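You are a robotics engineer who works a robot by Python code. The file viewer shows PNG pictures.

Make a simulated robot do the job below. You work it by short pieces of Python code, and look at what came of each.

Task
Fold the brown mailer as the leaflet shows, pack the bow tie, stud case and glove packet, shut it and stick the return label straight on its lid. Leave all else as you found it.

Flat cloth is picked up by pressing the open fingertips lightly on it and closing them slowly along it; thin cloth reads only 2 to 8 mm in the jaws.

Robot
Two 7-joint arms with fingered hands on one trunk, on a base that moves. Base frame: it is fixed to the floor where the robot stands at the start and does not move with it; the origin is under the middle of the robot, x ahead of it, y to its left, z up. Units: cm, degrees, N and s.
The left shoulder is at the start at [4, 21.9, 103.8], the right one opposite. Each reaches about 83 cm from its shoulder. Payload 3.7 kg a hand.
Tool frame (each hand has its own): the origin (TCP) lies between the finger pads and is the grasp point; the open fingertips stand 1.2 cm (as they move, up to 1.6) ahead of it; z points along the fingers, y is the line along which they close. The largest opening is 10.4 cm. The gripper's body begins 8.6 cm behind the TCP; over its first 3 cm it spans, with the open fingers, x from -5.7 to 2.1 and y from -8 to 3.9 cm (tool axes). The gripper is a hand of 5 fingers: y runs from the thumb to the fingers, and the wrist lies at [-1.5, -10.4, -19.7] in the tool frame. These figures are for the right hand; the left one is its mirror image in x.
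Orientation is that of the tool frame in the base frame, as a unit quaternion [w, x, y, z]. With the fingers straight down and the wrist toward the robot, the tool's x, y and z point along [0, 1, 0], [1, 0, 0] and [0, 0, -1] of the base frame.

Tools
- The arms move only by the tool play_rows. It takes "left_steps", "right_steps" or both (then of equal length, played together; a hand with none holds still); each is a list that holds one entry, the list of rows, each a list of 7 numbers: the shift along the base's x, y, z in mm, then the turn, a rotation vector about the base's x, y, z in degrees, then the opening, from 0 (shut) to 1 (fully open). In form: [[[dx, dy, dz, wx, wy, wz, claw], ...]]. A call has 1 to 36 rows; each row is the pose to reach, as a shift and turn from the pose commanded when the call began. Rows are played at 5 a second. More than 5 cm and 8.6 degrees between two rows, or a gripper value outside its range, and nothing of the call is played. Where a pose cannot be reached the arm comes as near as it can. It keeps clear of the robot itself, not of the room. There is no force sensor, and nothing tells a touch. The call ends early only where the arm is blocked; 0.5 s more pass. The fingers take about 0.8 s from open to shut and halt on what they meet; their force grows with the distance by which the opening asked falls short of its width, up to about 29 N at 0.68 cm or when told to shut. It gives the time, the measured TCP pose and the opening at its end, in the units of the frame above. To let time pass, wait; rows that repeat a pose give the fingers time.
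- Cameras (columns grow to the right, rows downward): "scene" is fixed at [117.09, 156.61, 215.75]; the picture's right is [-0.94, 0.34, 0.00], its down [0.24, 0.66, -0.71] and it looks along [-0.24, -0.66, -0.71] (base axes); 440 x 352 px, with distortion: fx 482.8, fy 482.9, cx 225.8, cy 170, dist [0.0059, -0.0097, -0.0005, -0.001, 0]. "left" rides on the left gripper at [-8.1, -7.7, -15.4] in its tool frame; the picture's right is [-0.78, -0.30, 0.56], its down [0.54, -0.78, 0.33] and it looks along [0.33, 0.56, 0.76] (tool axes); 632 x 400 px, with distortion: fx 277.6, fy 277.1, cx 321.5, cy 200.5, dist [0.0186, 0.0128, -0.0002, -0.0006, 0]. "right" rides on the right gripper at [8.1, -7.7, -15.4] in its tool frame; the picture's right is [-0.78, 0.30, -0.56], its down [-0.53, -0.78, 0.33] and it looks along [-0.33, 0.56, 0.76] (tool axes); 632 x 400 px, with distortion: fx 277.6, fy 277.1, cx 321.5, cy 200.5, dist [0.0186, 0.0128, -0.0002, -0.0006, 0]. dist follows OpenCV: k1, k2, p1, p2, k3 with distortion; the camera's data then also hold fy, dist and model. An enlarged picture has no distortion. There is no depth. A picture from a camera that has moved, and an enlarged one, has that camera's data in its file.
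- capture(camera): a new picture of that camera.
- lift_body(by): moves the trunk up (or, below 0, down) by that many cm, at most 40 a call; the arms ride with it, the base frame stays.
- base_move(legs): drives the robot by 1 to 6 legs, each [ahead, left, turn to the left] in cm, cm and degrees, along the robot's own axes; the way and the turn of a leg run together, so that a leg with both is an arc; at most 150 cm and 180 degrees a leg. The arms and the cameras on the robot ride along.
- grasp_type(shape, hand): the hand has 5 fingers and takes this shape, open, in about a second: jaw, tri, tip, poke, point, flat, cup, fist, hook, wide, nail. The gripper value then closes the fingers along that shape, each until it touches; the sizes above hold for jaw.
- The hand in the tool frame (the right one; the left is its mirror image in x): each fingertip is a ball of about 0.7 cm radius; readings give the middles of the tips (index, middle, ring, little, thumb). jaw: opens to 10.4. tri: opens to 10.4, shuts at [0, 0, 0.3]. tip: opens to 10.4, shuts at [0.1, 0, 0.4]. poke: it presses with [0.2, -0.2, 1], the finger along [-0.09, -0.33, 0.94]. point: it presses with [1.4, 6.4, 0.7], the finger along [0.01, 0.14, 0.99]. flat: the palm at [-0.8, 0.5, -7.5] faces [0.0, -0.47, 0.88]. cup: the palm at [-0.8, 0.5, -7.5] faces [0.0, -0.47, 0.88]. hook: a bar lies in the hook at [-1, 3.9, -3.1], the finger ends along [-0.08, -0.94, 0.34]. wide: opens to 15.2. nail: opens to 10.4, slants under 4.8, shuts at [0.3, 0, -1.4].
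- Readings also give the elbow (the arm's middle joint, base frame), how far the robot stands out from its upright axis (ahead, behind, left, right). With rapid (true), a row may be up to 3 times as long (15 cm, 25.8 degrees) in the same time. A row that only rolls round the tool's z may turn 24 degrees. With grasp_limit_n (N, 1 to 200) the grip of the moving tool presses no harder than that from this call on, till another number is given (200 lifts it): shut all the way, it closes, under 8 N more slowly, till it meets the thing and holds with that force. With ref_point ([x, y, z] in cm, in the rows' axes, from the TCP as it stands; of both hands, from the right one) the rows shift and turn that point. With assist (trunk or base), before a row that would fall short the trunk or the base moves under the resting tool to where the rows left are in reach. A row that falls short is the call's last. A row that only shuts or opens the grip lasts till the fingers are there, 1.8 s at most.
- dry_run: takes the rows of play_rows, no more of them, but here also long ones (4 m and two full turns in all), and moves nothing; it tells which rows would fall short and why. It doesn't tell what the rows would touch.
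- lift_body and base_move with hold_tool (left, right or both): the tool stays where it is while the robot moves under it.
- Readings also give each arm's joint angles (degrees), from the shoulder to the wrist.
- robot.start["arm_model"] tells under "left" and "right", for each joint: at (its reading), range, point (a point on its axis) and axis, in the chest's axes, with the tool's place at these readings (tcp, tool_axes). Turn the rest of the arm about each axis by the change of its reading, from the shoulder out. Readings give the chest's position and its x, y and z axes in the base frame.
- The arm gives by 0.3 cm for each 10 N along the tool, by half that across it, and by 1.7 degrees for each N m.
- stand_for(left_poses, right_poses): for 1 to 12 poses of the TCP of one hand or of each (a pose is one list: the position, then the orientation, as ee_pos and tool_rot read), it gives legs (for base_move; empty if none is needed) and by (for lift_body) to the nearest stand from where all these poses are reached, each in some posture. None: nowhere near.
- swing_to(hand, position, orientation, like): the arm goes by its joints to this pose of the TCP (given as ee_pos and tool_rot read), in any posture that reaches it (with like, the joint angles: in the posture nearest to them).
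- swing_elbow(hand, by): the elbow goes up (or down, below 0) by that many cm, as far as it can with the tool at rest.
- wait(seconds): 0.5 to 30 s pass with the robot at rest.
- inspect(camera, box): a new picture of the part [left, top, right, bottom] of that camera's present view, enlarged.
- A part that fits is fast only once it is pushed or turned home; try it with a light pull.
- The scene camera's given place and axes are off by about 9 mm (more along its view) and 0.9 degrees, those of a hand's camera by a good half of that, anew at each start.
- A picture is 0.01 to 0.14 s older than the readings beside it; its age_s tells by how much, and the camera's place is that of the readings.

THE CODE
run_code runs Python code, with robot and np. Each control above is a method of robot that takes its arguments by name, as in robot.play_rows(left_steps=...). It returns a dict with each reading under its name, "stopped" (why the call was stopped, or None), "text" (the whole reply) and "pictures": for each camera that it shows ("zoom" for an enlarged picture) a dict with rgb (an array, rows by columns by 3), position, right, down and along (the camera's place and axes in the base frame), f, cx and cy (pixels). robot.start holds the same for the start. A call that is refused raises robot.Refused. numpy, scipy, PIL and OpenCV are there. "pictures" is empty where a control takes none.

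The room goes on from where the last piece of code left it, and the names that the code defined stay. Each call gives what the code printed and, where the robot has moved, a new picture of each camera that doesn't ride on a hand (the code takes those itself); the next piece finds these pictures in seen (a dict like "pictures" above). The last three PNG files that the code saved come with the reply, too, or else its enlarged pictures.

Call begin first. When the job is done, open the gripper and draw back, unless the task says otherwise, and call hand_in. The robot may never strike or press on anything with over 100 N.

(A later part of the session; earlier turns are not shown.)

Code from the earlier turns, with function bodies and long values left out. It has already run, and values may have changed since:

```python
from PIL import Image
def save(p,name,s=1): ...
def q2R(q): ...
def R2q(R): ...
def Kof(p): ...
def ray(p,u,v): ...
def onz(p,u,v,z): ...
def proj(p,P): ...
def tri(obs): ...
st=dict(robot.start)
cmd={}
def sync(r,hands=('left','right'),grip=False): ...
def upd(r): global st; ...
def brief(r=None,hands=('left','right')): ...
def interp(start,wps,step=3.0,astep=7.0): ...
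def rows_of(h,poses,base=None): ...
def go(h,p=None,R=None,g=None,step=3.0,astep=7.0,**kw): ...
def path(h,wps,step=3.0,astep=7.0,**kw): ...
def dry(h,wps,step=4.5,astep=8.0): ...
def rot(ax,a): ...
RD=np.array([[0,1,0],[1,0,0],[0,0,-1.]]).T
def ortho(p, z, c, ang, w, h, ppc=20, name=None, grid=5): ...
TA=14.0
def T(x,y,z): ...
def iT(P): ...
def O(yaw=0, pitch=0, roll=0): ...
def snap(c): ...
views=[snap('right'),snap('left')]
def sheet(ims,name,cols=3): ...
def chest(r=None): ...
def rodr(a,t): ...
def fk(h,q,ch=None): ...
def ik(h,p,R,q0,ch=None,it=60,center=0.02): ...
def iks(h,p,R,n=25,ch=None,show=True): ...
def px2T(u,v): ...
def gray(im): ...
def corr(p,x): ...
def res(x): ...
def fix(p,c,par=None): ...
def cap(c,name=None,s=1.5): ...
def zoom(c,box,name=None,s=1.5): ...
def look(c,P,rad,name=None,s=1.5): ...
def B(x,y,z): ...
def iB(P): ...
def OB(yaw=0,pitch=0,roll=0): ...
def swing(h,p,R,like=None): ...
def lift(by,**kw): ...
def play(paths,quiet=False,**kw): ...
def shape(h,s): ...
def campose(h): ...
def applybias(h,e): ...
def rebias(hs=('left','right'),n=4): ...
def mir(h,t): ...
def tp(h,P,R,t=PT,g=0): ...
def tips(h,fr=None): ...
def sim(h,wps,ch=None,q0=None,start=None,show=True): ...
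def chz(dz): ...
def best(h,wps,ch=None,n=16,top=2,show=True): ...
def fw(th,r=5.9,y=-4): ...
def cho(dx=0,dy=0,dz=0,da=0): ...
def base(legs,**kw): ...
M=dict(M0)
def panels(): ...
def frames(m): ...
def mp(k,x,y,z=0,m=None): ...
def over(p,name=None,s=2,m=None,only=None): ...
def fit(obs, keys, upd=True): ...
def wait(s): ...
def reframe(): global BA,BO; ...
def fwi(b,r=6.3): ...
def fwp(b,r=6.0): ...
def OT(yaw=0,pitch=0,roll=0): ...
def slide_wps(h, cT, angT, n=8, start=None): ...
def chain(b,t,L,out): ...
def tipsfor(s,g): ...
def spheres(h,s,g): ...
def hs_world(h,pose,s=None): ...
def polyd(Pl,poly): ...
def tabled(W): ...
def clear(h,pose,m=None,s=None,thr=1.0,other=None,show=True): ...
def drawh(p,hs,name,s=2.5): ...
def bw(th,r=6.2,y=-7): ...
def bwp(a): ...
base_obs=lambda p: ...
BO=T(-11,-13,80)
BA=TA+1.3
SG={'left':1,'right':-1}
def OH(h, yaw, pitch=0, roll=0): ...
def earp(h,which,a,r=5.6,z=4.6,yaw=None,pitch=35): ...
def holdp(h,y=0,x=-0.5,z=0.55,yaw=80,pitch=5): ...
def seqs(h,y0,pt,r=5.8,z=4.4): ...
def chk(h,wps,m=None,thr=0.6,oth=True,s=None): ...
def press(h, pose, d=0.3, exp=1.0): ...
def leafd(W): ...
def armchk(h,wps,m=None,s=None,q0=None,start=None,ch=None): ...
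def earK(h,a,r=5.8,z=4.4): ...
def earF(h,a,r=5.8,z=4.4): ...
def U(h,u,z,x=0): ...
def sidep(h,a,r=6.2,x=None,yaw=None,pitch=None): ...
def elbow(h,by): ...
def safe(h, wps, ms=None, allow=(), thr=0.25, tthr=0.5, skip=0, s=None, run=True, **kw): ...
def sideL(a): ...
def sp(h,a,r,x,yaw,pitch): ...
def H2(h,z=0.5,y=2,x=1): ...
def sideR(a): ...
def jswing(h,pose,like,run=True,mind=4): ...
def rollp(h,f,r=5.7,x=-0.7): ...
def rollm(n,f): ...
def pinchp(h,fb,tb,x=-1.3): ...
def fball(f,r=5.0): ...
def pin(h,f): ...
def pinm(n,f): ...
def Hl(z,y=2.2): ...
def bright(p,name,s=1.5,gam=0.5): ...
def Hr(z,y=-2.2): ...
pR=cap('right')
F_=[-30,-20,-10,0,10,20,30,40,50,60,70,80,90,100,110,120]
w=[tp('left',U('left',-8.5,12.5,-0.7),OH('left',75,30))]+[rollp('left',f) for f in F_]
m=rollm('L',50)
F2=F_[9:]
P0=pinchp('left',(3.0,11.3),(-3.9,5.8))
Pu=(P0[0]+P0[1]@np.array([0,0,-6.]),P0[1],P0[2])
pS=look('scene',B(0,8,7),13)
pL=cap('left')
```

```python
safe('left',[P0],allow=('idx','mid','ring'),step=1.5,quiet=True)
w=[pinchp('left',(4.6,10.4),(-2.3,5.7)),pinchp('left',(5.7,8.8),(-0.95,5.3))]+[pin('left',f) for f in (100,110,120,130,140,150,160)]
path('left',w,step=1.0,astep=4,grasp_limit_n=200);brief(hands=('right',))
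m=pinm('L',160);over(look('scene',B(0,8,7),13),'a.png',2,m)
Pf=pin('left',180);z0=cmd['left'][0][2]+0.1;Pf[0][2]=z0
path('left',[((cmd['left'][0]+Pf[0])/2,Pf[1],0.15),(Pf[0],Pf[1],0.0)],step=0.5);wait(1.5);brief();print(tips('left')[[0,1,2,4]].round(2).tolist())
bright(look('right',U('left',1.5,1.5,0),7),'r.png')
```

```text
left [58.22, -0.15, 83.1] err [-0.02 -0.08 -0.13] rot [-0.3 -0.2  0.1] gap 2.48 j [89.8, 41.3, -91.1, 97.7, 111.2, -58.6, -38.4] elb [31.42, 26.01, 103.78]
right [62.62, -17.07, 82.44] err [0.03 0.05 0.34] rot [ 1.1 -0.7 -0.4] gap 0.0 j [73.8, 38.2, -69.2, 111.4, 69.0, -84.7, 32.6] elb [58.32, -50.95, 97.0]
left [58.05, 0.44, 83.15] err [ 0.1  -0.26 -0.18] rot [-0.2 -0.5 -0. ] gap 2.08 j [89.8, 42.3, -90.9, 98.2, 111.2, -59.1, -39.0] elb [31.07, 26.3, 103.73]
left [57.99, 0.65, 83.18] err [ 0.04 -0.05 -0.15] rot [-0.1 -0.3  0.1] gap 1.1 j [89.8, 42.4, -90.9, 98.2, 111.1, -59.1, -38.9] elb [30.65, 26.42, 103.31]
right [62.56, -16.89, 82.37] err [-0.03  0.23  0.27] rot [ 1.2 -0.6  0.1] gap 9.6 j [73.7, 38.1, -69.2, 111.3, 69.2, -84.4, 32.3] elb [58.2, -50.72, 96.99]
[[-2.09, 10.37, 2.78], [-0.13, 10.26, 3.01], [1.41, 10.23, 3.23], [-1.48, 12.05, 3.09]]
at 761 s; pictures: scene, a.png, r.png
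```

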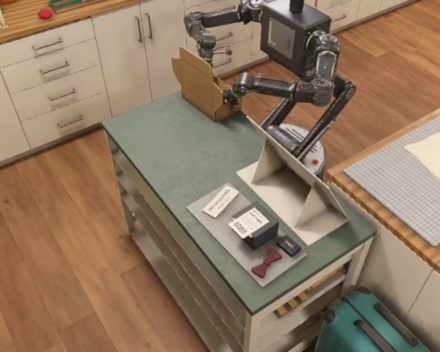

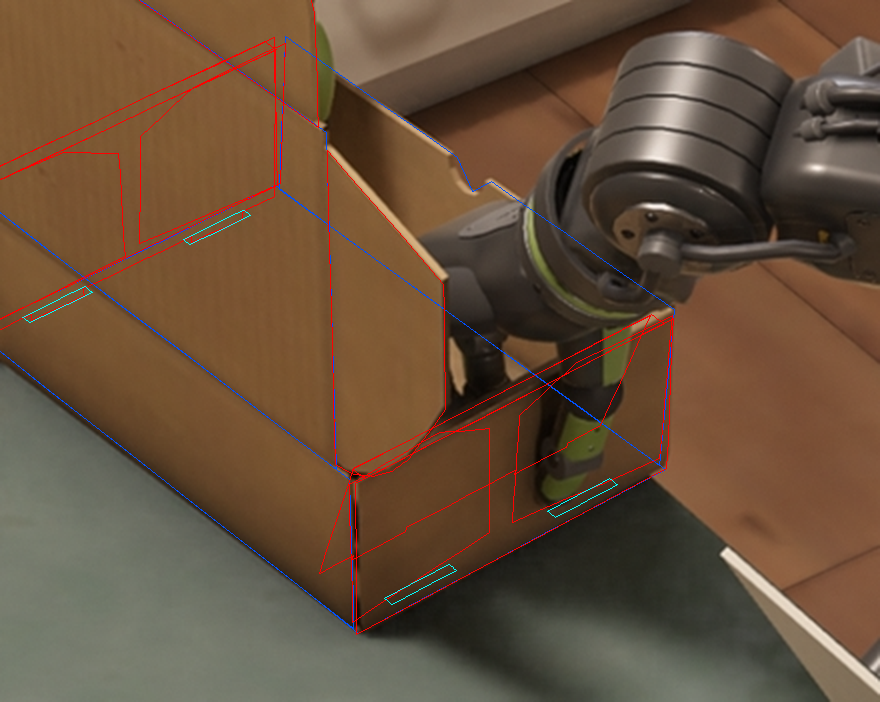

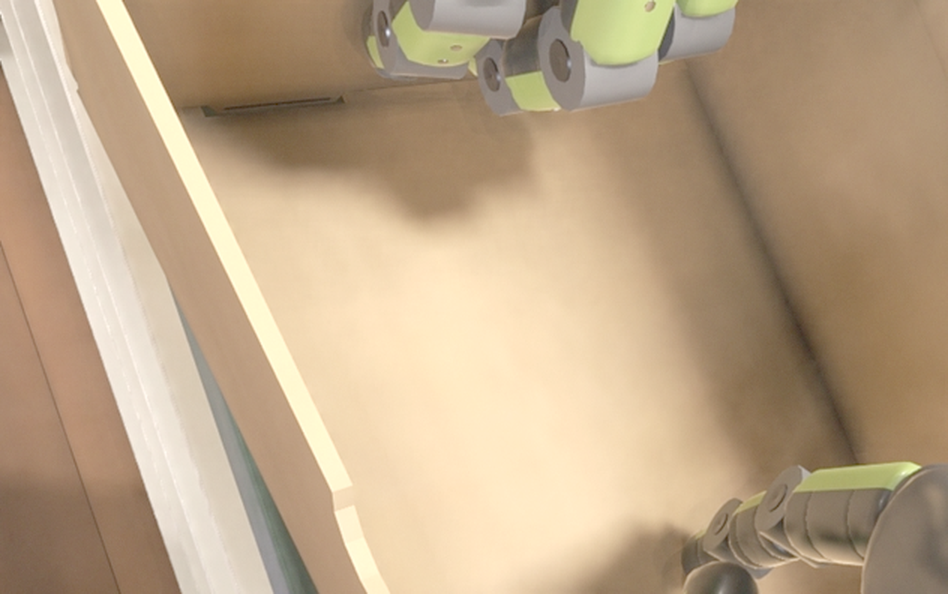

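```python
go('left',cmd['left'][0]+np.array([0,0,-0.5]));wait(8);brief(hands=('left',))
go('left',cmd['left'][0]+np.array([0,0,0.3]),quiet=True)
go('left',g=0.3)
M.update(sL=90,pL=90,iL=90,eFL=90,eKL=90)
go('left',cmd['left'][0]+np.array([0,0,8.]),g=0.45)
bright(look('right',U('left',1.0,1.0,0),6),'r.png');over(cap('left'),'l.png',1.5);look('scene',B(0,4,7),15,'a.png',2.5);
```

```text
left [57.87, 0.54, 83.14] err [-0.08 -0.16  0.31] rot [-0.2 -0.5  0.1] gap 0.84 j [89.6, 42.3, -90.8, 98.1, 111.1, -59.1, -39.1] elb [31.01, 26.65, 103.53]
left [58.03, 0.39, 83.11] err [ 0.08 -0.31  0.28] rot [-0.2 -0.3  0.1] gap 0.87 j [89.6, 42.2, -90.8, 97.9, 111.3, -59.4, -39.0] elb [30.84, 26.16, 103.43]
left [58.04, 0.45, 82.95] err [ 0.09 -0.25 -0.18] rot [-0.1 -0.1  0.1] gap 3.16 j [89.6, 42.2, -90.9, 98.0, 111.0, -59.3, -38.8] elb [30.84, 26.16, 103.43]
left [58.07, 0.32, 90.9] err [ 0.12 -0.38 -0.23] rot [-0.1 -0.1  0.1] gap 4.61 j [96.6, 41.4, -86.8, 96.6, 115.9, -66.7, -35.7] elb [31.3, 25.91, 107.06]
at 772 s; pictures: scene, r.png, l.png, a.png
```

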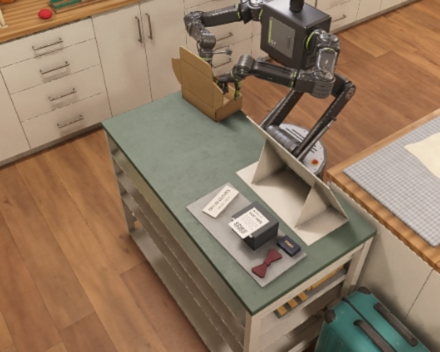

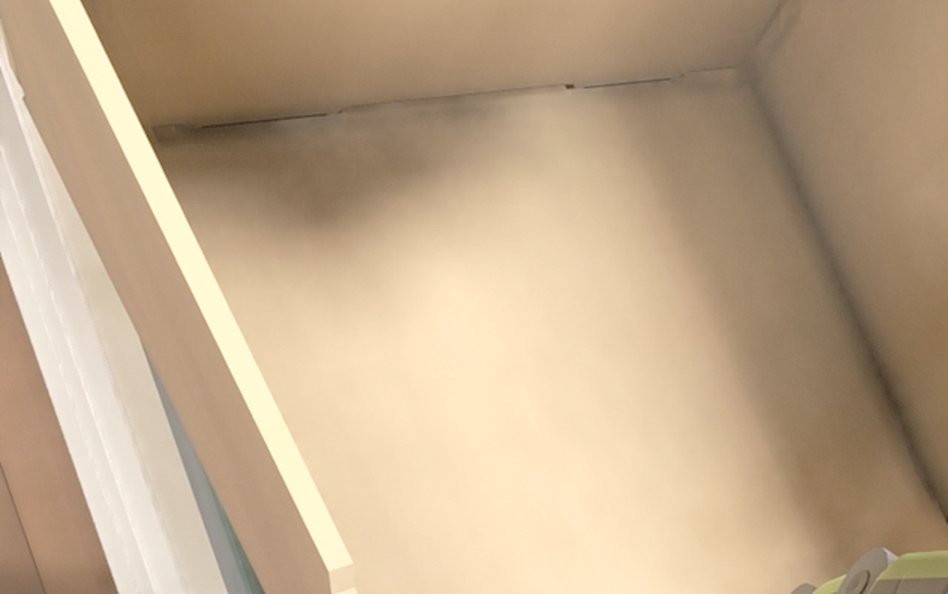

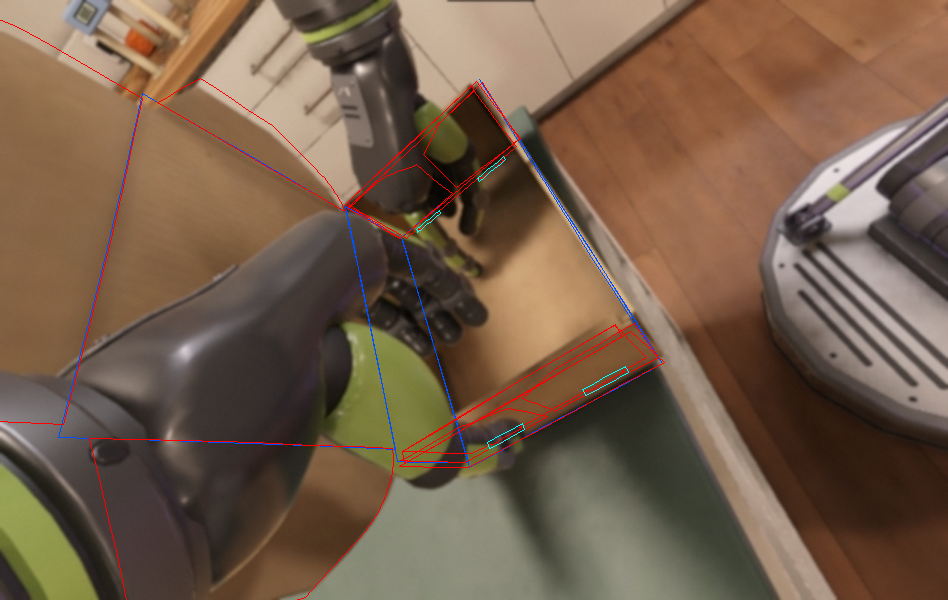

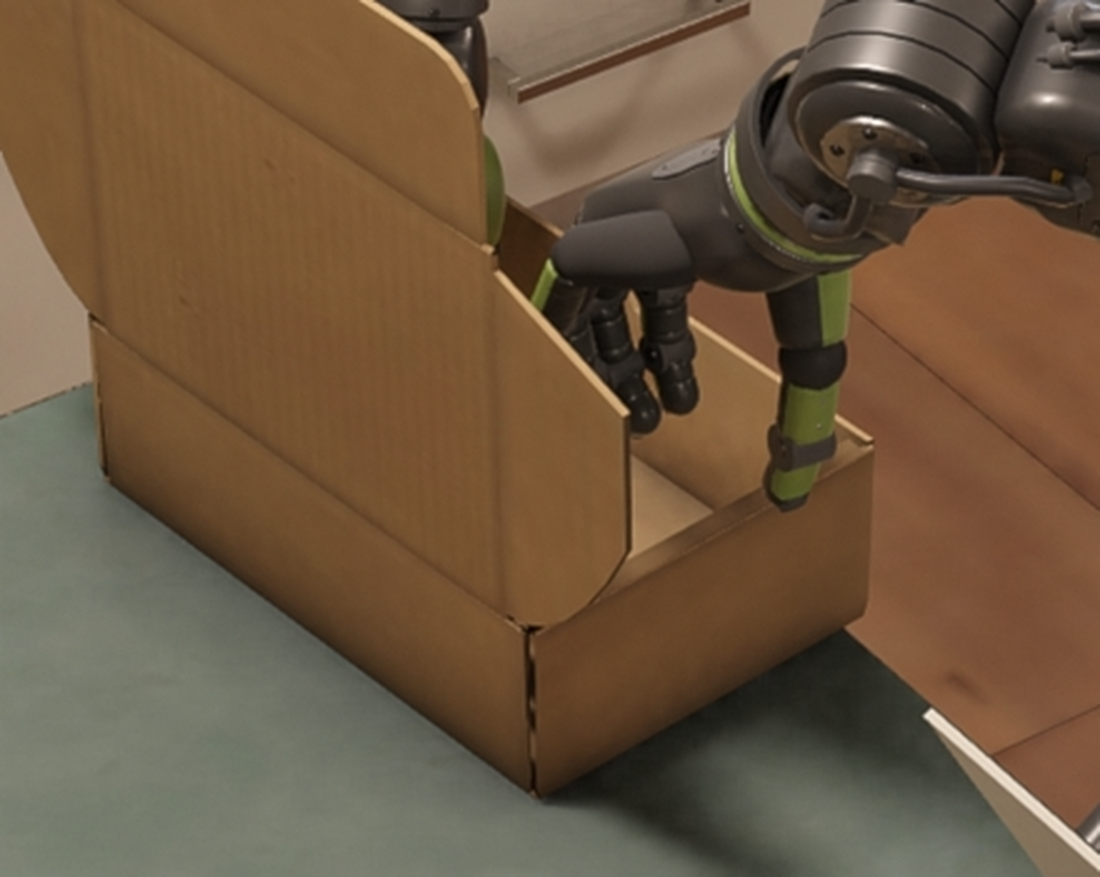

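```python
def dustp(h,a,r=4.3,z=12.1,yaw=None,pitch=40,dx=0):
    s=SG[h];t=np.radians(a);P=B(7.7+dx-r*np.sin(t),s*(10.75+r*np.cos(t)),z)
    return tp(h,P,OH(h,np.interp(a,[-25,100],[92,75]) if yaw is None else yaw,pitch))
for pt in (30,45):
    print('pitch',pt)
    for a in (-25,-11,10,40,70,100): print(a,end='');clear('right',dustp('right',a,pitch=pt),dict(M,dR=max(0,a+11)),'point',thr=0.8)
    best('right',[dustp('right',a,pitch=pt) for a in (-25,40,100)])
ims=[]
for v in (fix(views[0],'right'),fix(views[3],'right'),fix(views[7],'left'),fix(views[1],'left')):
    ims.append(ortho(v,0,T(40,-20,0),TA,400,400,1.6,'t.png',grid=40));ims[-1]=np.array(Image.open('t.png'))
sheet(ims,'a.png',2)
```

```text
pitch 30
-25    []
-11    [(-0.1, 'dR', 'idx2'), (-0.1, 'dR', 'idxTIP')]
10    [(-0.1, 'dR', 'idxTIP'), (-0.0, 'dR', 'idx2')]
40    [(-0.0, 'dR', 'idxTIP'), (0.1, 'dR', 'idx2')]
70    [(-0.0, 'dR', 'idxTIP'), (0.2, 'dR', 'idx2')]
100    [(0.0, 'dR', 'idxTIP'), (0.2, 'dR', 'idx2')]
  score 13 [ 84.  26. -69.  18. -43. 102.  85.] -> [ 74.  59. -73.  88. -39.  55. 111.] elb [-22. -45. 102.]
  score 8 [  79.   23.  -34.   17.  105. -107.  -93.] -> [ 46.  44. -25.  88. 110. -75. -53.] elb [-21. -44. 100.]
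pitch 45
-25    []
-11    [(-0.1, 'dR', 'idx2'), (-0.1, 'dR', 'idxTIP')]
10    [(-0.1, 'dR', 'idxTIP'), (0.0, 'dR', 'idx2')]
40    [(-0.0, 'dR', 'idxTIP'), (0.2, 'dR', 'idx2')]
70    [(-0.0, 'dR', 'idxTIP'), (0.3, 'dR', 'idx2')]
100    [(-0.0, 'dR', 'idxTIP'), (0.3, 'dR', 'idx2')]
  none
at 772 s; pictures: t.png, a.png
```

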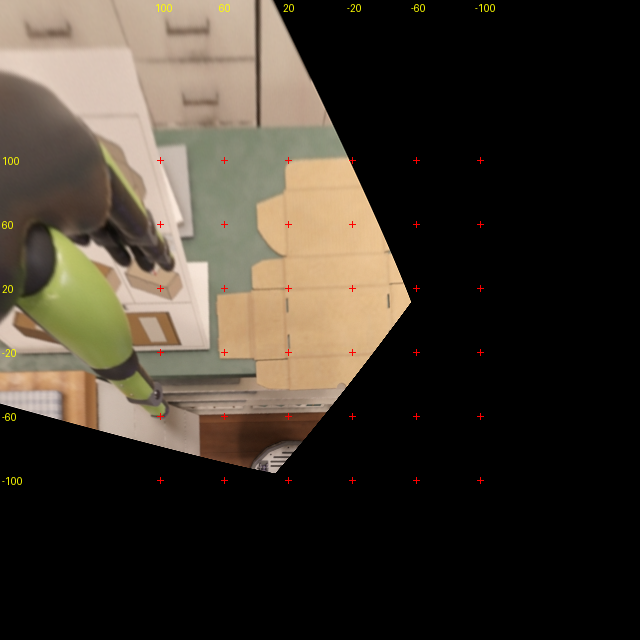

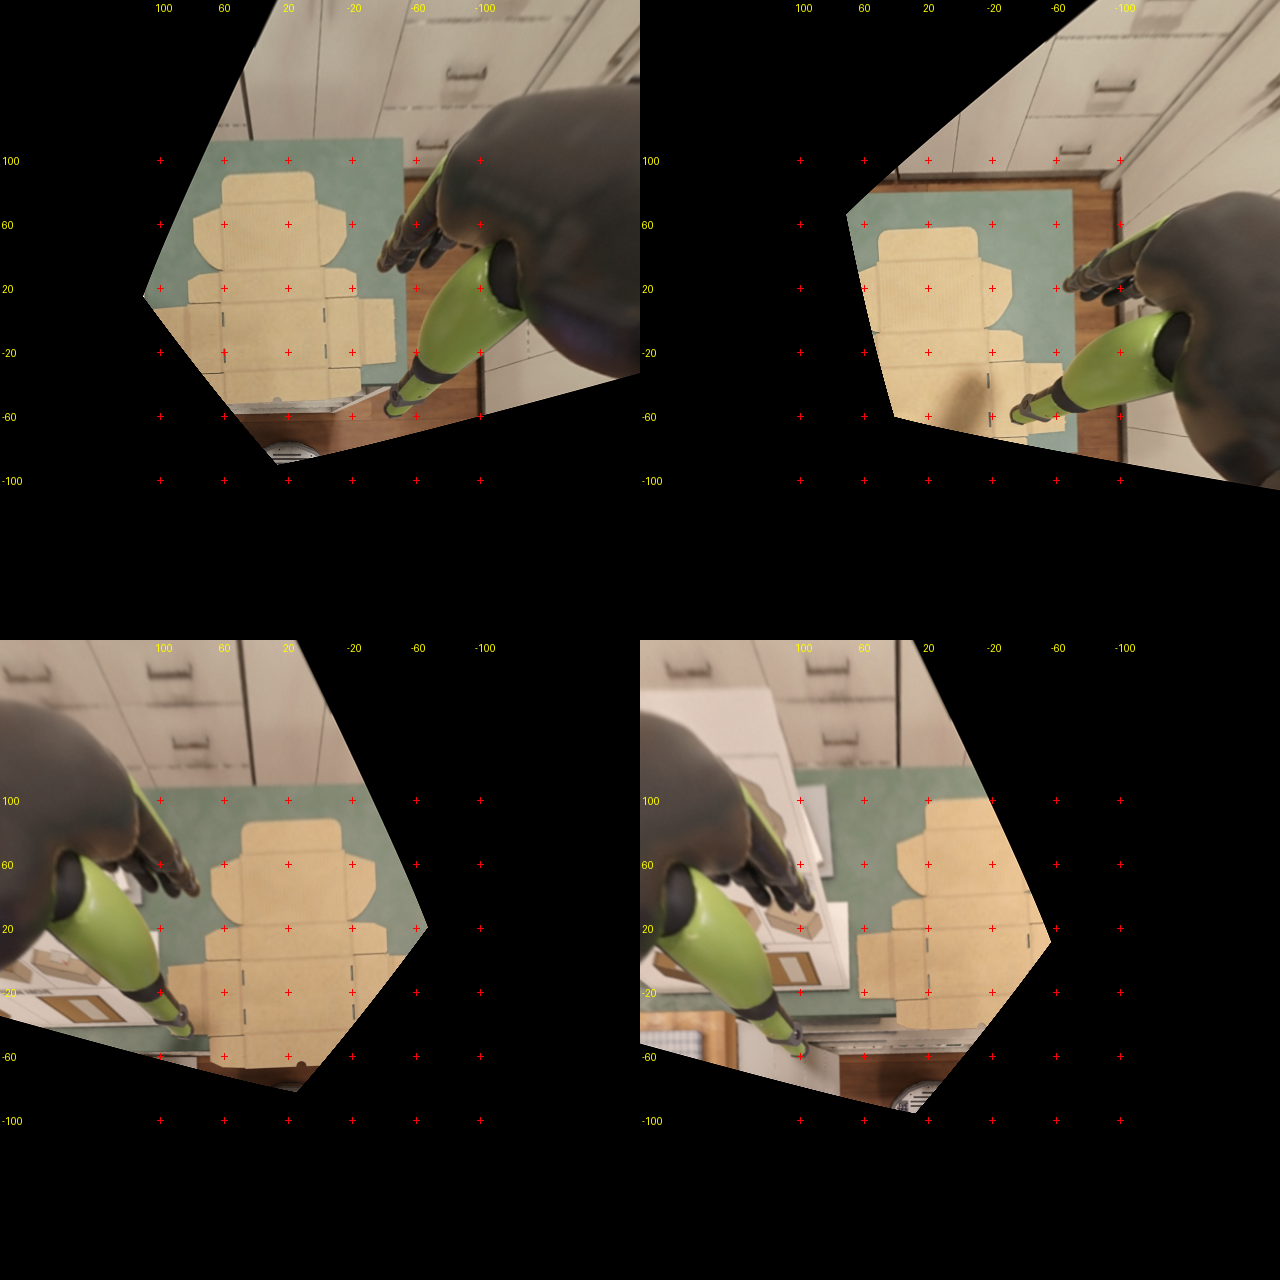

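```python
safe('left',[(B(-4,16,20),OH('left',70,0),0.45),(B(-12,20,24),OH('left',45,0),0.45)],quiet=True)
safe('right',[Hr(16),tp('right',B(-2,-10,20),OH('right',60,0))],allow=('idxTIP','idx'),skip=2,quiet=True)
shape('right','jaw')
def wallp(h,z,g,x=-1.3,pt=0): return (U(h,0.35,z,x),OH(h,90,pt),g)
safe('right',[wallp('right',13,0.4)],quiet=True);rebias('right',2)
pR=cap('right');over(pR,'r.png',1.5)
sw=slide_wps('right',(12,-6),-88.7,n=9,start=wallp('right',4.6,0));sim('right',sw[::2])
sv=(BO.copy(),BA);BO=T(12,-6,80);BA=TA-88.7;q=sim('right',sw,show=False)[2];armchk('right',[sw[-1]],q0=q,start=list(sw[-1]));BO,BA=sv
dry('right',[wallp('right',4.6,0)]+sw)
```

```text
jaw [[0.53, 5.97, 0.25], [-1.13, 4.89, 0.54], [-2.84, 5.19, 0.18], [-4.26, 4.7, -1.45], [0.08, -5.42, 0.3]] 9.3
bias right [-0.19 -0.08 -0.04  0.05  0.36 -0.13]
[ 70.  46. -62.  99.  98. -74. -33.] e 0.0 m 41 elb [-28. -55.  97.] wr [ -9. -34. 104.]
[ 72.  45. -67. 105.  83. -67.  -3.] e 0.0 m 39 elb [-27. -55.  98.] wr [-12. -30. 104.]
[ 76.  37. -72. 106.  64. -69.  29.] e 0.0 m 38 elb [-25. -51.  99.] wr [-14. -24. 104.]
[ 82.  24. -79.  97.  53. -77.  56.] e 0.0 m 38 elb [-21. -44. 100.] wr [-13. -16. 104.]
[ 87.   6. -86.  75.  51. -82.  74.] e 0.0 m 29 elb [-20. -34. 103.] wr [-10.  -7. 104.]
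leaflet (23.3, 'cam', 0) arm-box (4.2, 'dR', 0)
every row is in reach
right fingertips at the last pose, as now bent (base frame): [[74.3, 1.7, 84.1], [74.6, 0.0, 84.1], [75.2, -1.5, 84.4], [75.9, -3.0, 85.7], [69.0, -0.4, 84.2]]
at 783 s; pictures: scene, r.png
```

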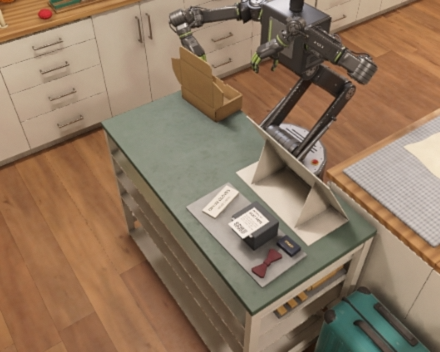

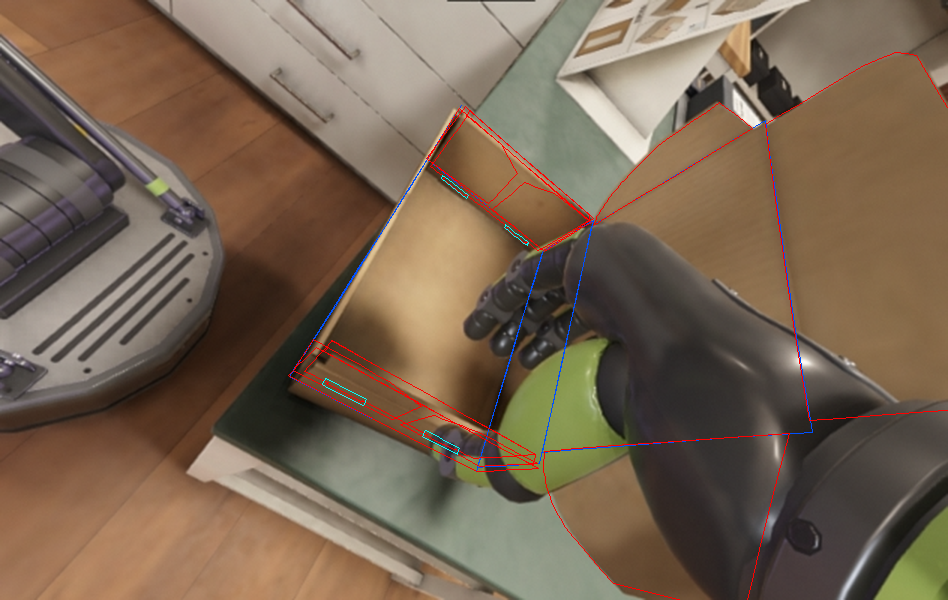

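```python
safe('left',[(T(-24,20,110),O(-30),0.45)],quiet=True)
M['y']=-0.25;reframe()
go('right',*wallp('right',4.6,0.4),step=2,quiet=True);go('right',g=0,grasp_limit_n=15)
go('right',cmd['right'][0]+np.array([0,0,0.15]),quiet=True)
path('right',slide_wps('right',(12,-6),-88.7,n=9),step=1.2,astep=3)
BO=T(12,-6,80);BA=TA-88.7
go('right',g=0.4,quiet=True);go('right',cmd['right'][0]+np.array([0,0,9.]),quiet=True)
pS=look('scene',B(0,0,10),22);over(pS,'a.png',2.5);
```

```text
B at T [-10.11 -12.78  80.  ] ang 6.525486113523527
right [66.23, -21.08, 84.41] err [ 0.13 -0.01 -0.19] rot [ 0.1 -0.3  0.3] gap 0.4 j [64.7, 42.9, -52.5, 94.8, 99.3, -84.3, -45.7] elb [56.27, -53.93, 94.73]
right [71.74, 0.23, 84.68] err [ 0.08 -0.07 -0.07] rot [-0.  -0.   0.2] gap 0.17 j [75.2, 3.8, -67.0, 75.7, 35.1, -91.5, 63.7] elb [57.4, -32.29, 96.64]
at 799 s; pictures: scene, a.png
```

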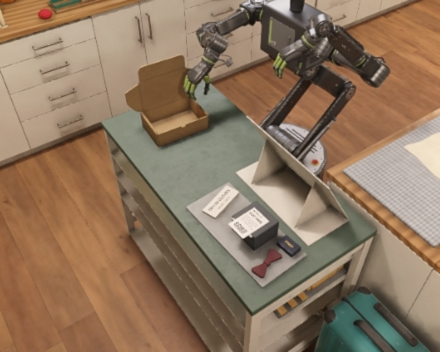

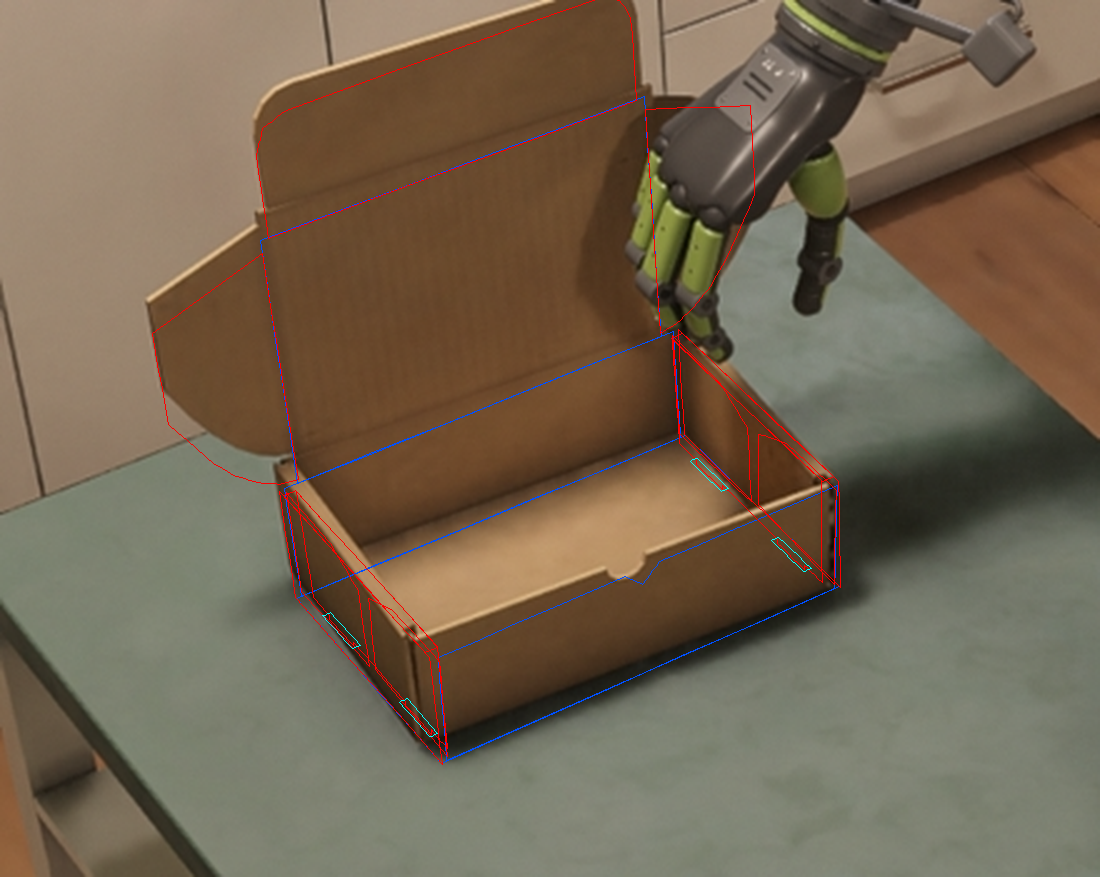

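```python
fit([(pS,2.5,277,462,'K',14.6,11.55),(pS,2.5,418,638,'F',-14.7,11.55),(pS,2.5,831,480,'F',-14.7,-11.55),(pS,2.5,149,301,'dL',26.5,17),(pS,2.5,258,213,'lid',29.35,10.8),(pS,2.5,648,86,'lid',29.35,-10.8),(pS,2.5,607,570,'F',-14.7,1),(pS,2.5,424,742,'base',-7.55,11.85)],['x','y','yaw','F','K']);reframe()
go('right',cmd['right'][0]+np.array([0,0,5.])+T(-8,0,0)-T(0,0,0),quiet=True)
lift(16);base([[-10,0,-5]])
def C(x,y,z):
    p,R=chest();return p+R@np.array([x,y,z],float)
def OC(yaw=0,pitch=0,roll=0):
    p,R=chest();a=np.degrees(np.arctan2(R[1,0],R[0,0]));return rot('z',a)@rot('z',yaw)@rot('x',roll)@rot('y',-pitch)@RD
for h in('left','right'):
    s=SG[h];w=[(C(46,s*20,-8),OC(-s*25,30),0.4)];sim(h,w);dry(h,w)
```

```text
{'x': 1.21, 'y': -0.35, 'yaw': -3.4, 'F': 85.66, 'K': 88.42} res [ 4.  1.  0.  0. -1.  2. -3.  2. -2.  1.  2. -2.  4. -5. -3. -0.]
B at T [11.68 -7.21 80.  ] ang -92.10197958145451
left [41.96, 18.7, 125.92] err [ 0.09  0.1  -0.08] rot [ 0.1 -0.2 -0.1] gap 4.62 j [128.1, 75.4, -80.7, 108.7, 113.0, -92.1, 7.1] elb [10.98, 30.6, 126.54]
right [64.18, -1.72, 114.58] err [ 0.28 -0.09 -0.17] rot [-0.2  0.1  0.2] gap 4.2 j [96.4, 6.8, -71.1, 88.8, 57.9, -104.3, 76.2] elb [58.63, -33.3, 124.49]
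[17.55, -22.19, 120.26]
None [7.75, -25.48, 13.9] T: [-67.87 -14.35 120.12] [57.2, 31.6, 59.0, 29.9]
[ 86.  79. -77. 135.  51. -43.  50.] e 0.0 m 9 elb [-56.  38. 120.] wr [-38.  15. 124.]
every row is in reach
left fingertips at the last pose, as now bent (base frame): [[50.3, 4.0, 113.2], [50.6, 5.6, 113.2], [50.8, 7.2, 113.6], [50.7, 8.8, 114.7], [45.2, 5.6, 110.3]]
[ 88.  78. -79. 136.  51. -44.  51.] e 0.0 m 8 elb [-56. -67. 120.] wr [-38. -44. 124.]
every row is in reach
right fingertips at the last pose, as now bent (base frame): [[58.7, -31.6, 113.3], [59.8, -32.9, 113.3], [60.7, -34.3, 113.6], [61.3, -35.6, 114.8], [55.3, -35.2, 110.5]]
at 804 s; pictures: scene
```

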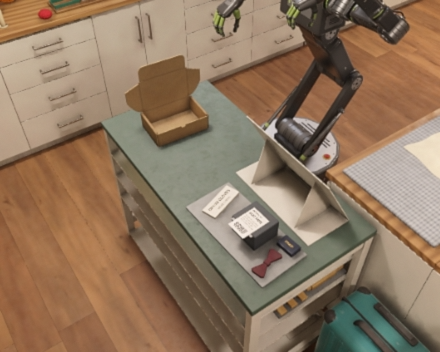

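```python
play({h:interp(cmd[h],[(C(54,SG[h]*17,-5),OC(-SG[h]*10,25),0.4)]) for h in cmd})
for h in cmd: elbow(h,-25)
print(st['stands out'])
```

```text
left [55.96, 3.82, 115.04] err [-0.01 -0.28 -0.02] rot [-0.  -0.  -0.1] gap 4.34 j [104.7, 56.2, -91.3, 121.5, 47.6, -63.0, 67.5] elb [18.36, 25.61, 125.89]
right [64.12, -28.91, 115.33] err [0.  0.  0.2] rot [ 0.1 -0.2 -0. ] gap 4.2 j [86.6, 54.5, -69.4, 121.6, 45.4, -71.3, 59.3] elb [41.97, -65.01, 120.67]
left [56.1, 3.84, 115.22] err [ 0.13 -0.26  0.16] rot [ 0.1 -0.2 -0. ] gap 4.34 j [47.1, 9.4, -7.2, 121.5, 16.4, -103.6, 8.9] elb [28.84, 7.29, 101.2]
right [64.17, -29.01, 115.41] err [ 0.05 -0.1   0.28] rot [0.2 0.  0. ] gap 4.2 j [47.1, 6.9, -5.4, 121.6, 14.5, -104.6, 6.3] elb [41.43, -43.44, 100.83]
[58.8, 30.9, 32.6, 30.8]
at 812 s; pictures: scene
```

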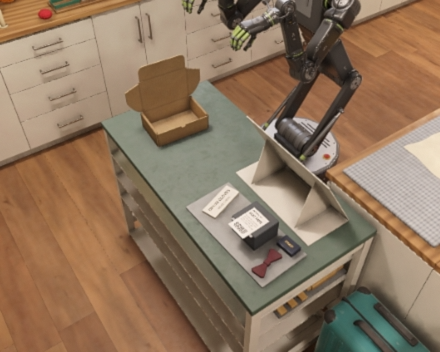

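```python
lift(2)
def rpose():
    p,R=chest();return iT(p)[:2],np.degrees(np.arctan2(R[1,0],R[0,0]))-TA
def goto(x,y,a=None):
    p,h=rpose();d=rot('z',-h)[:2,:2]@(np.array([x,y])-p);legs=[]
    if np.linalg.norm(d)>0.3: legs.append([float(d[0]),float(d[1]),0])
    if a is not None: legs.append([0,0,float((a-h+180)%360-180)])
    base(legs);print(rpose())
goto(-66,-71,0)
pL=cap('left','l.png');pR=cap('right','r.png')
```

```text
left [56.06, 3.81, 117.05] err [ 0.09 -0.29 -0.01] rot [0.  0.1 0.1] gap 4.34 j [47.3, 9.4, -7.2, 121.6, 16.4, -103.9, 8.9] elb [28.75, 7.39, 103.1]
right [64.11, -28.94, 117.19] err [-0.01 -0.03  0.06] rot [ 0.1 -0.2 -0. ] gap 4.2 j [47.0, 6.6, -5.3, 121.7, 14.1, -104.6, 6.0] elb [41.01, -43.2, 102.56]
[8.02, -25.43, 122.81]
None [23.55, -80.71, 14.8] T: [-65.51 -71.85 122.8 ] [58.8, 29.2, 32.4, 30.7]
(array([-65.51, -71.85]), np.float64(0.9686924421644996))
at 817 s; pictures: scene, l.png, r.png
```

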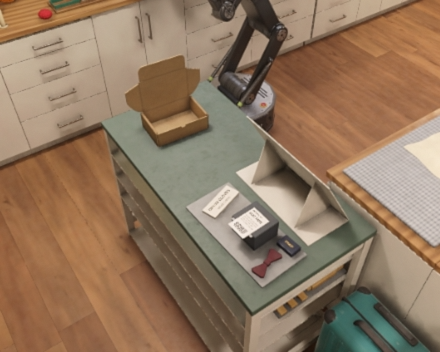

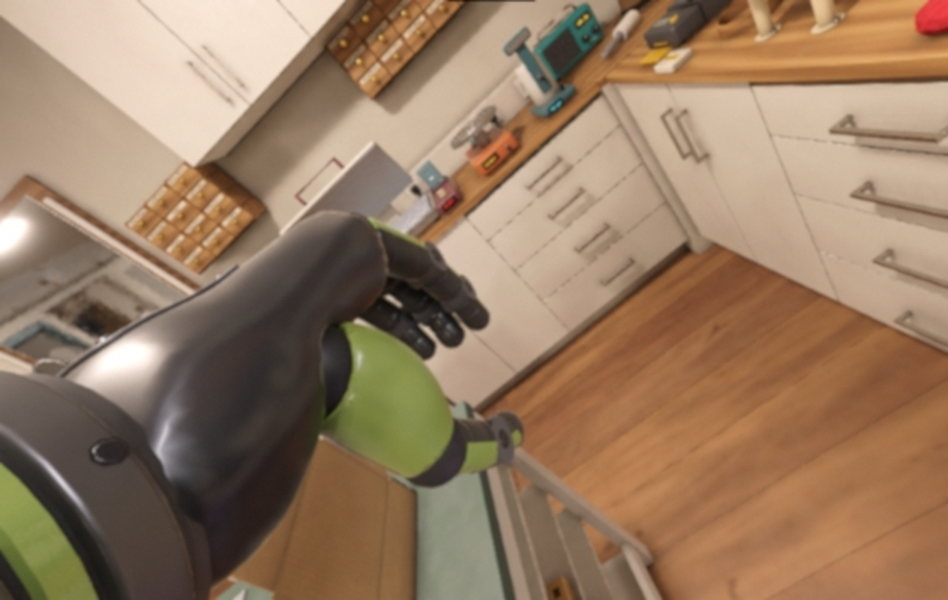

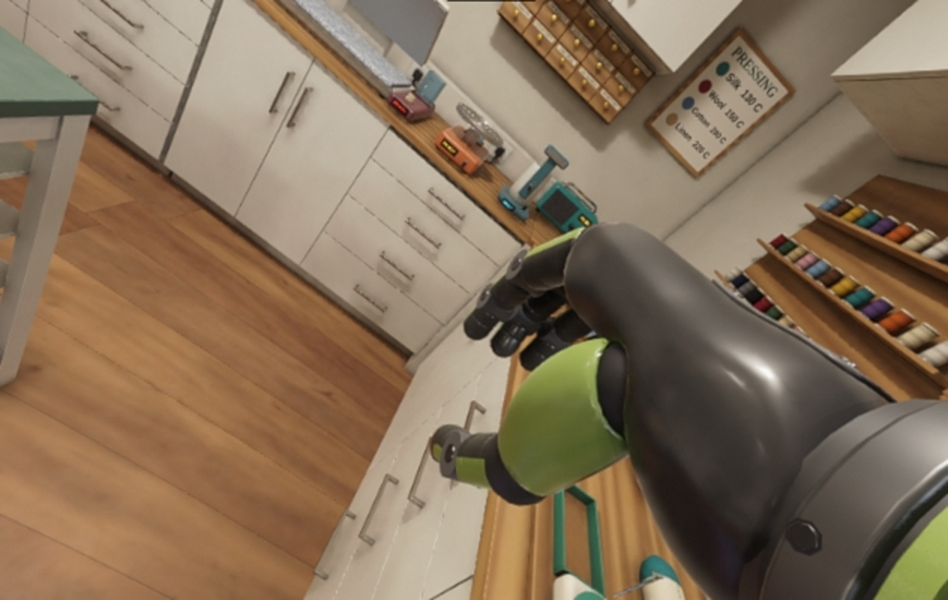

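```python
for a,b in [((603,85),(527,247)),((470,213),(388,128)),((707,247),(410,368)),((622,268),(371,298)),((685,135),(470,408))]:
    X,e=tri([(pL,a[0]/1.5,a[1]/1.5),(pR,b[0]/1.5,b[1]/1.5)]);print(iT(X),e)
print(iT(onz(pR,165/1.5,175/1.5,0)),iT(onz(pR,5/1.5,383/1.5,0)),iT(onz(pL,650/1.5,563/1.5,0)),iT(onz(pL,900/1.5,325/1.5,10)))
```

```text
[ 123.59 -109.16   82.02] [0.74, 0.74]
[107.69 -48.23  85.29] [0.16, 0.16]
[ 111.27 -107.76   10.35] [0.39, 0.39]
[106.69 -76.88  30.32] [0.01, 0.01]
[ -1.29 -82.21 111.22] [10.12, 10.12]
[127.28  19.63   0.  ] [ 34.36 -27.78   0.  ] [ 32.43 -26.83   0.  ] [  45.07 -113.67   10.  ]
at 817 s; pictures: none, as the robot has not moved
```

```python
ims=[]
for v in (pL,pR,cap('scene')):
    ortho(v,0,T(50,-50,0),TA,220,220,2.6,'t.png',grid=20);ims.append(np.array(Image.open('t.png')))
sheet(ims,'a.png',3)
for uv in ((690,250),(600,322),(480,412)): print(iT(onz(pL,uv[0]/1.5,uv[1]/1.5,0)))
for uv in ((410,362),(300,277),(165,175)): print(iT(onz(pR,uv[0]/1.5,uv[1]/1.5,0)))
import os;os.remove('t.png')
```

```text
[ 127.99 -107.03    0.  ]
[125.86 -57.34   0.  ]
[126.58  15.75   0.  ]
[ 127.4 -108.6    0. ]
[127.63 -46.12   0.  ]
[127.28  19.63   0.  ]
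at 817 s; pictures: a.png
```

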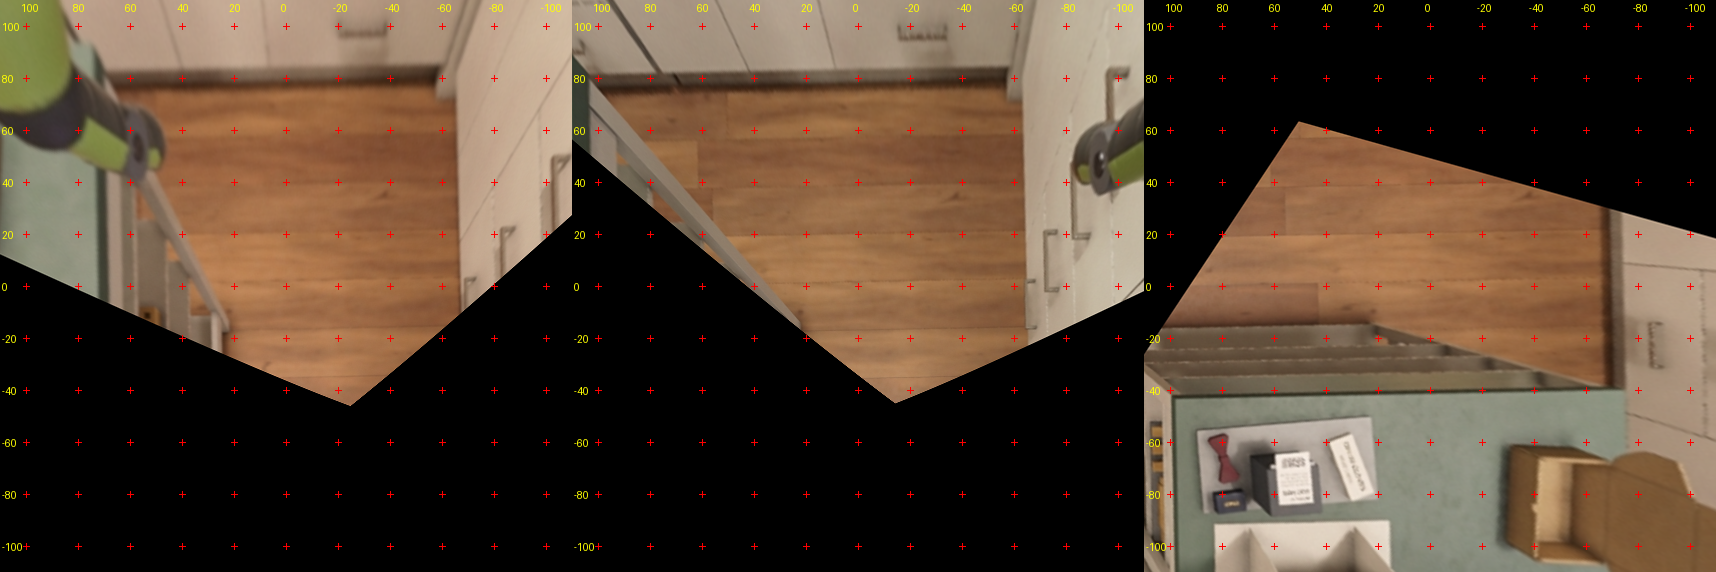

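```python
goto(-66,-67.5,0);goto(-5,-67.5,0);goto(48,-67.5,90)
if st['stopped']: raise RuntimeError(st['text'])
goto(76,-62,90);pL=cap('left','l.png');pR=cap('right','r.png')
```

```text
None [21.77, -76.48, 13.7] T: [-66.02 -67.59 122.82] [58.8, 29.2, 32.4, 30.7]
(array([-66.02, -67.59]), np.float64(-0.05408451128602465))
None [81.42, -62.08, 14.0] T: [ -4.53 -67.58 122.88] [58.9, 29.2, 32.5, 30.6]
(array([ -4.53, -67.58]), np.float64(-0.21945271064502592))
None [131.17, -49.58, 104.2] T: [ 46.13 -67.17 122.86] [58.9, 29.2, 32.5, 30.6]
(array([ 46.13, -67.17]), np.float64(90.16964434331953))
None [158.49, -37.43, 103.1] T: [ 75.89 -62.29 122.89] [58.9, 29.2, 32.4, 30.7]
(array([ 75.89, -62.29]), np.float64(89.60404570294507))
at 833 s; pictures: scene, l.png, r.png
```

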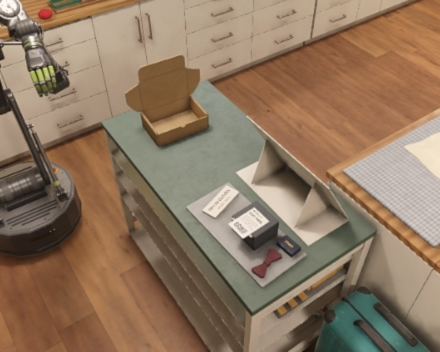

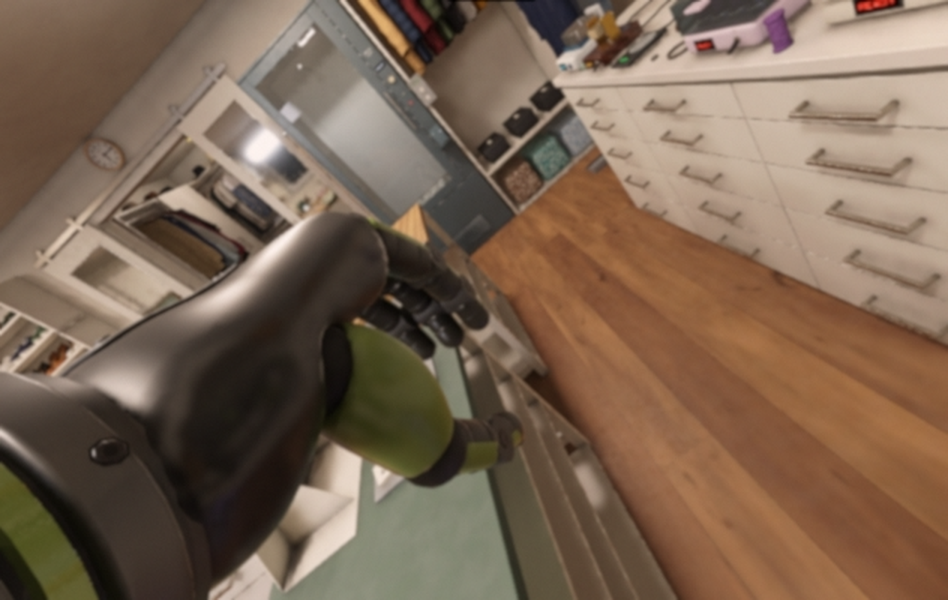

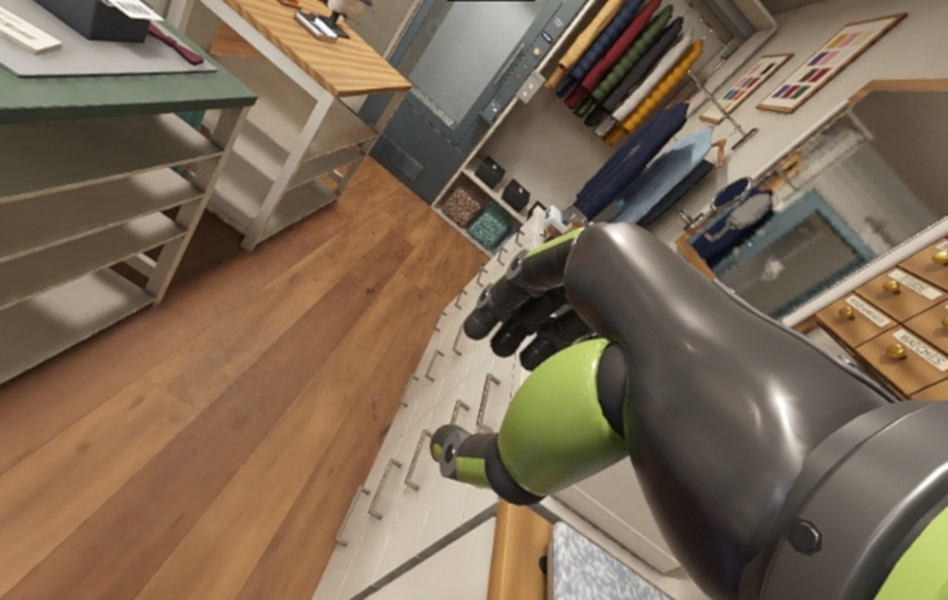

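```python
goto(74,28,181)
if st['stopped']: raise RuntimeError(st['text'])
rebias(n=2)
pL=cap('left','l.png');pR=cap('right','r.png')
```

```text
None [134.29, 50.13, -164.0] T: [ 72.92  28.12 122.82] [58.9, 29.2, 32.5, 30.6]
(array([72.92, 28.12]), np.float64(-177.94835517918656))
bias left [ 0.09  0.08  0.07 -0.03  0.01 -0.12]
bias right [ 0.21  0.01  0.05 -0.09  0.06  0.01]
at 845 s; pictures: scene, l.png, r.png
```

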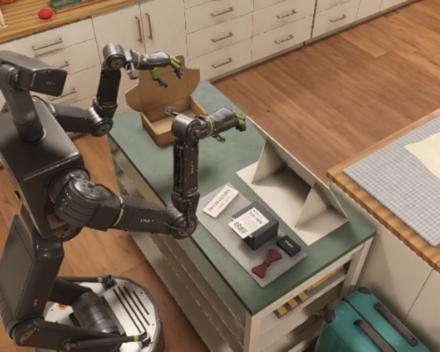

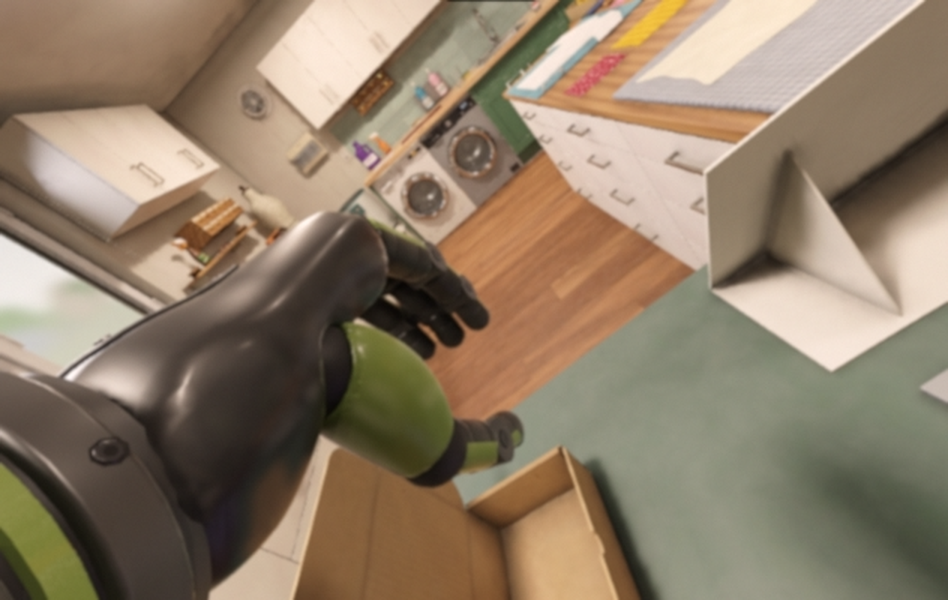

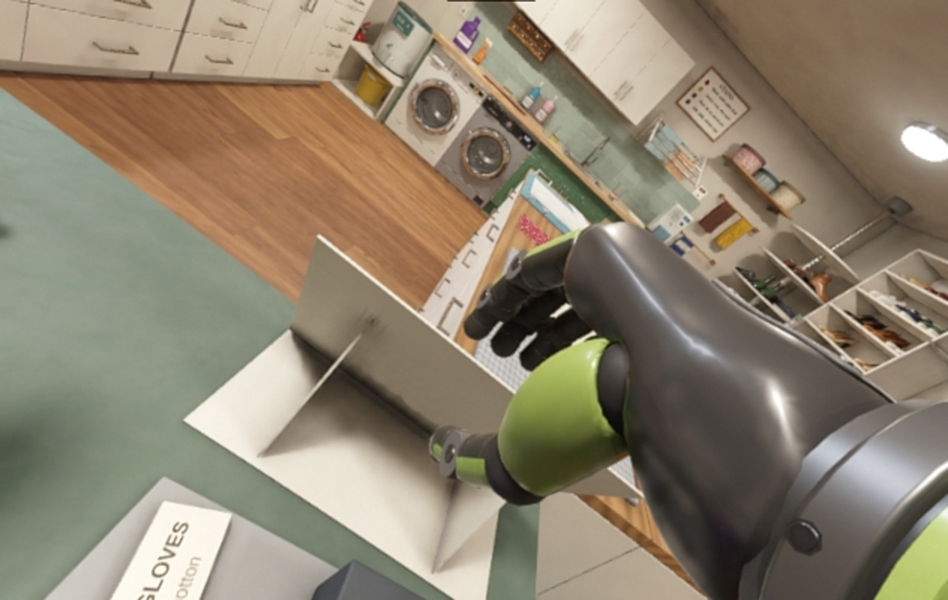

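```python
def G(yaw=0,pitch=0,roll=0): return O(180+yaw,pitch,roll)
for h in cmd: elbow(h,16)
play({'left':interp(cmd['left'],[(T(34,10,116),G(-30,0),0.4)]),'right':interp(cmd['right'],[(T(30,52,116),G(0,0),1)])})
lift(-12)
safe('right',[(T(26,53,100),G(0,0),1)]);vA=cap('right','a.png')
safe('right',[(T(22,78,100),G(0,0),1)]);vB=cap('right','b.png')
vS=look('scene',T(20,52,82),22,'c.png',2.5)
```

```text
left [86.88, 19.04, 117.26] err [-0.03  0.03  0.05] rot [-0. -0. -0.] gap 4.34 j [76.2, 51.5, -57.6, 121.5, 42.9, -75.7, 54.1] elb [123.05, -0.76, 119.61]
right [77.74, 51.4, 117.44] err [-0.02  0.02  0.03] rot [ 0. -0.  0.] gap 4.2 j [75.6, 51.0, -56.3, 121.9, 42.8, -76.8, 53.8] elb [97.69, 87.05, 118.89]
left [100.63, 22.82, 115.98] err [ 0.06 -0.11 -0.02] rot [-0.2  0.1 -0.1] gap 4.34 j [81.9, 58.3, -52.4, 128.9, 83.3, -87.0, 36.1] elb [126.1, -2.03, 122.16]
right [86.56, 62.54, 116.14] err [ 0.03 -0.17  0.14] rot [-0.1 -0.2 -0.2] gap 9.81 j [79.8, 62.5, -49.8, 127.6, 71.4, -100.1, 57.9] elb [101.39, 92.18, 121.86]
left [100.8, 22.98, 104.23] err [0.23 0.05 0.23] rot [-0.2  0.3 -0. ] gap 4.34 j [82.8, 58.1, -52.5, 128.5, 83.9, -87.3, 36.2] elb [126.4, -2.07, 109.85]
right [86.56, 62.64, 104.27] err [ 0.03 -0.07  0.27] rot [-0.1 -0.1 -0. ] gap 9.83 j [80.7, 62.2, -50.1, 127.3, 71.8, -100.5, 57.9] elb [101.47, 92.29, 110.08]
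[134.03, 50.13, 111.3]
right [82.62, 62.44, 100.39] err [ 0.21 -0.28  0.39] rot [-0.1 -0.1 -0. ] gap 9.83 j [74.8, 61.8, -53.2, 121.7, 64.7, -93.0, 53.5] elb [101.08, 91.81, 108.23]
right [72.57, 85.72, 100.24] err [ 0.09 -0.29  0.24] rot [-0.1 -0.2 -0.2] gap 9.83 j [67.4, 78.9, -46.1, 86.9, 79.7, -74.7, 7.2] elb [108.87, 97.83, 109.86]
at 856 s; pictures: scene, a.png, b.png, c.png
```

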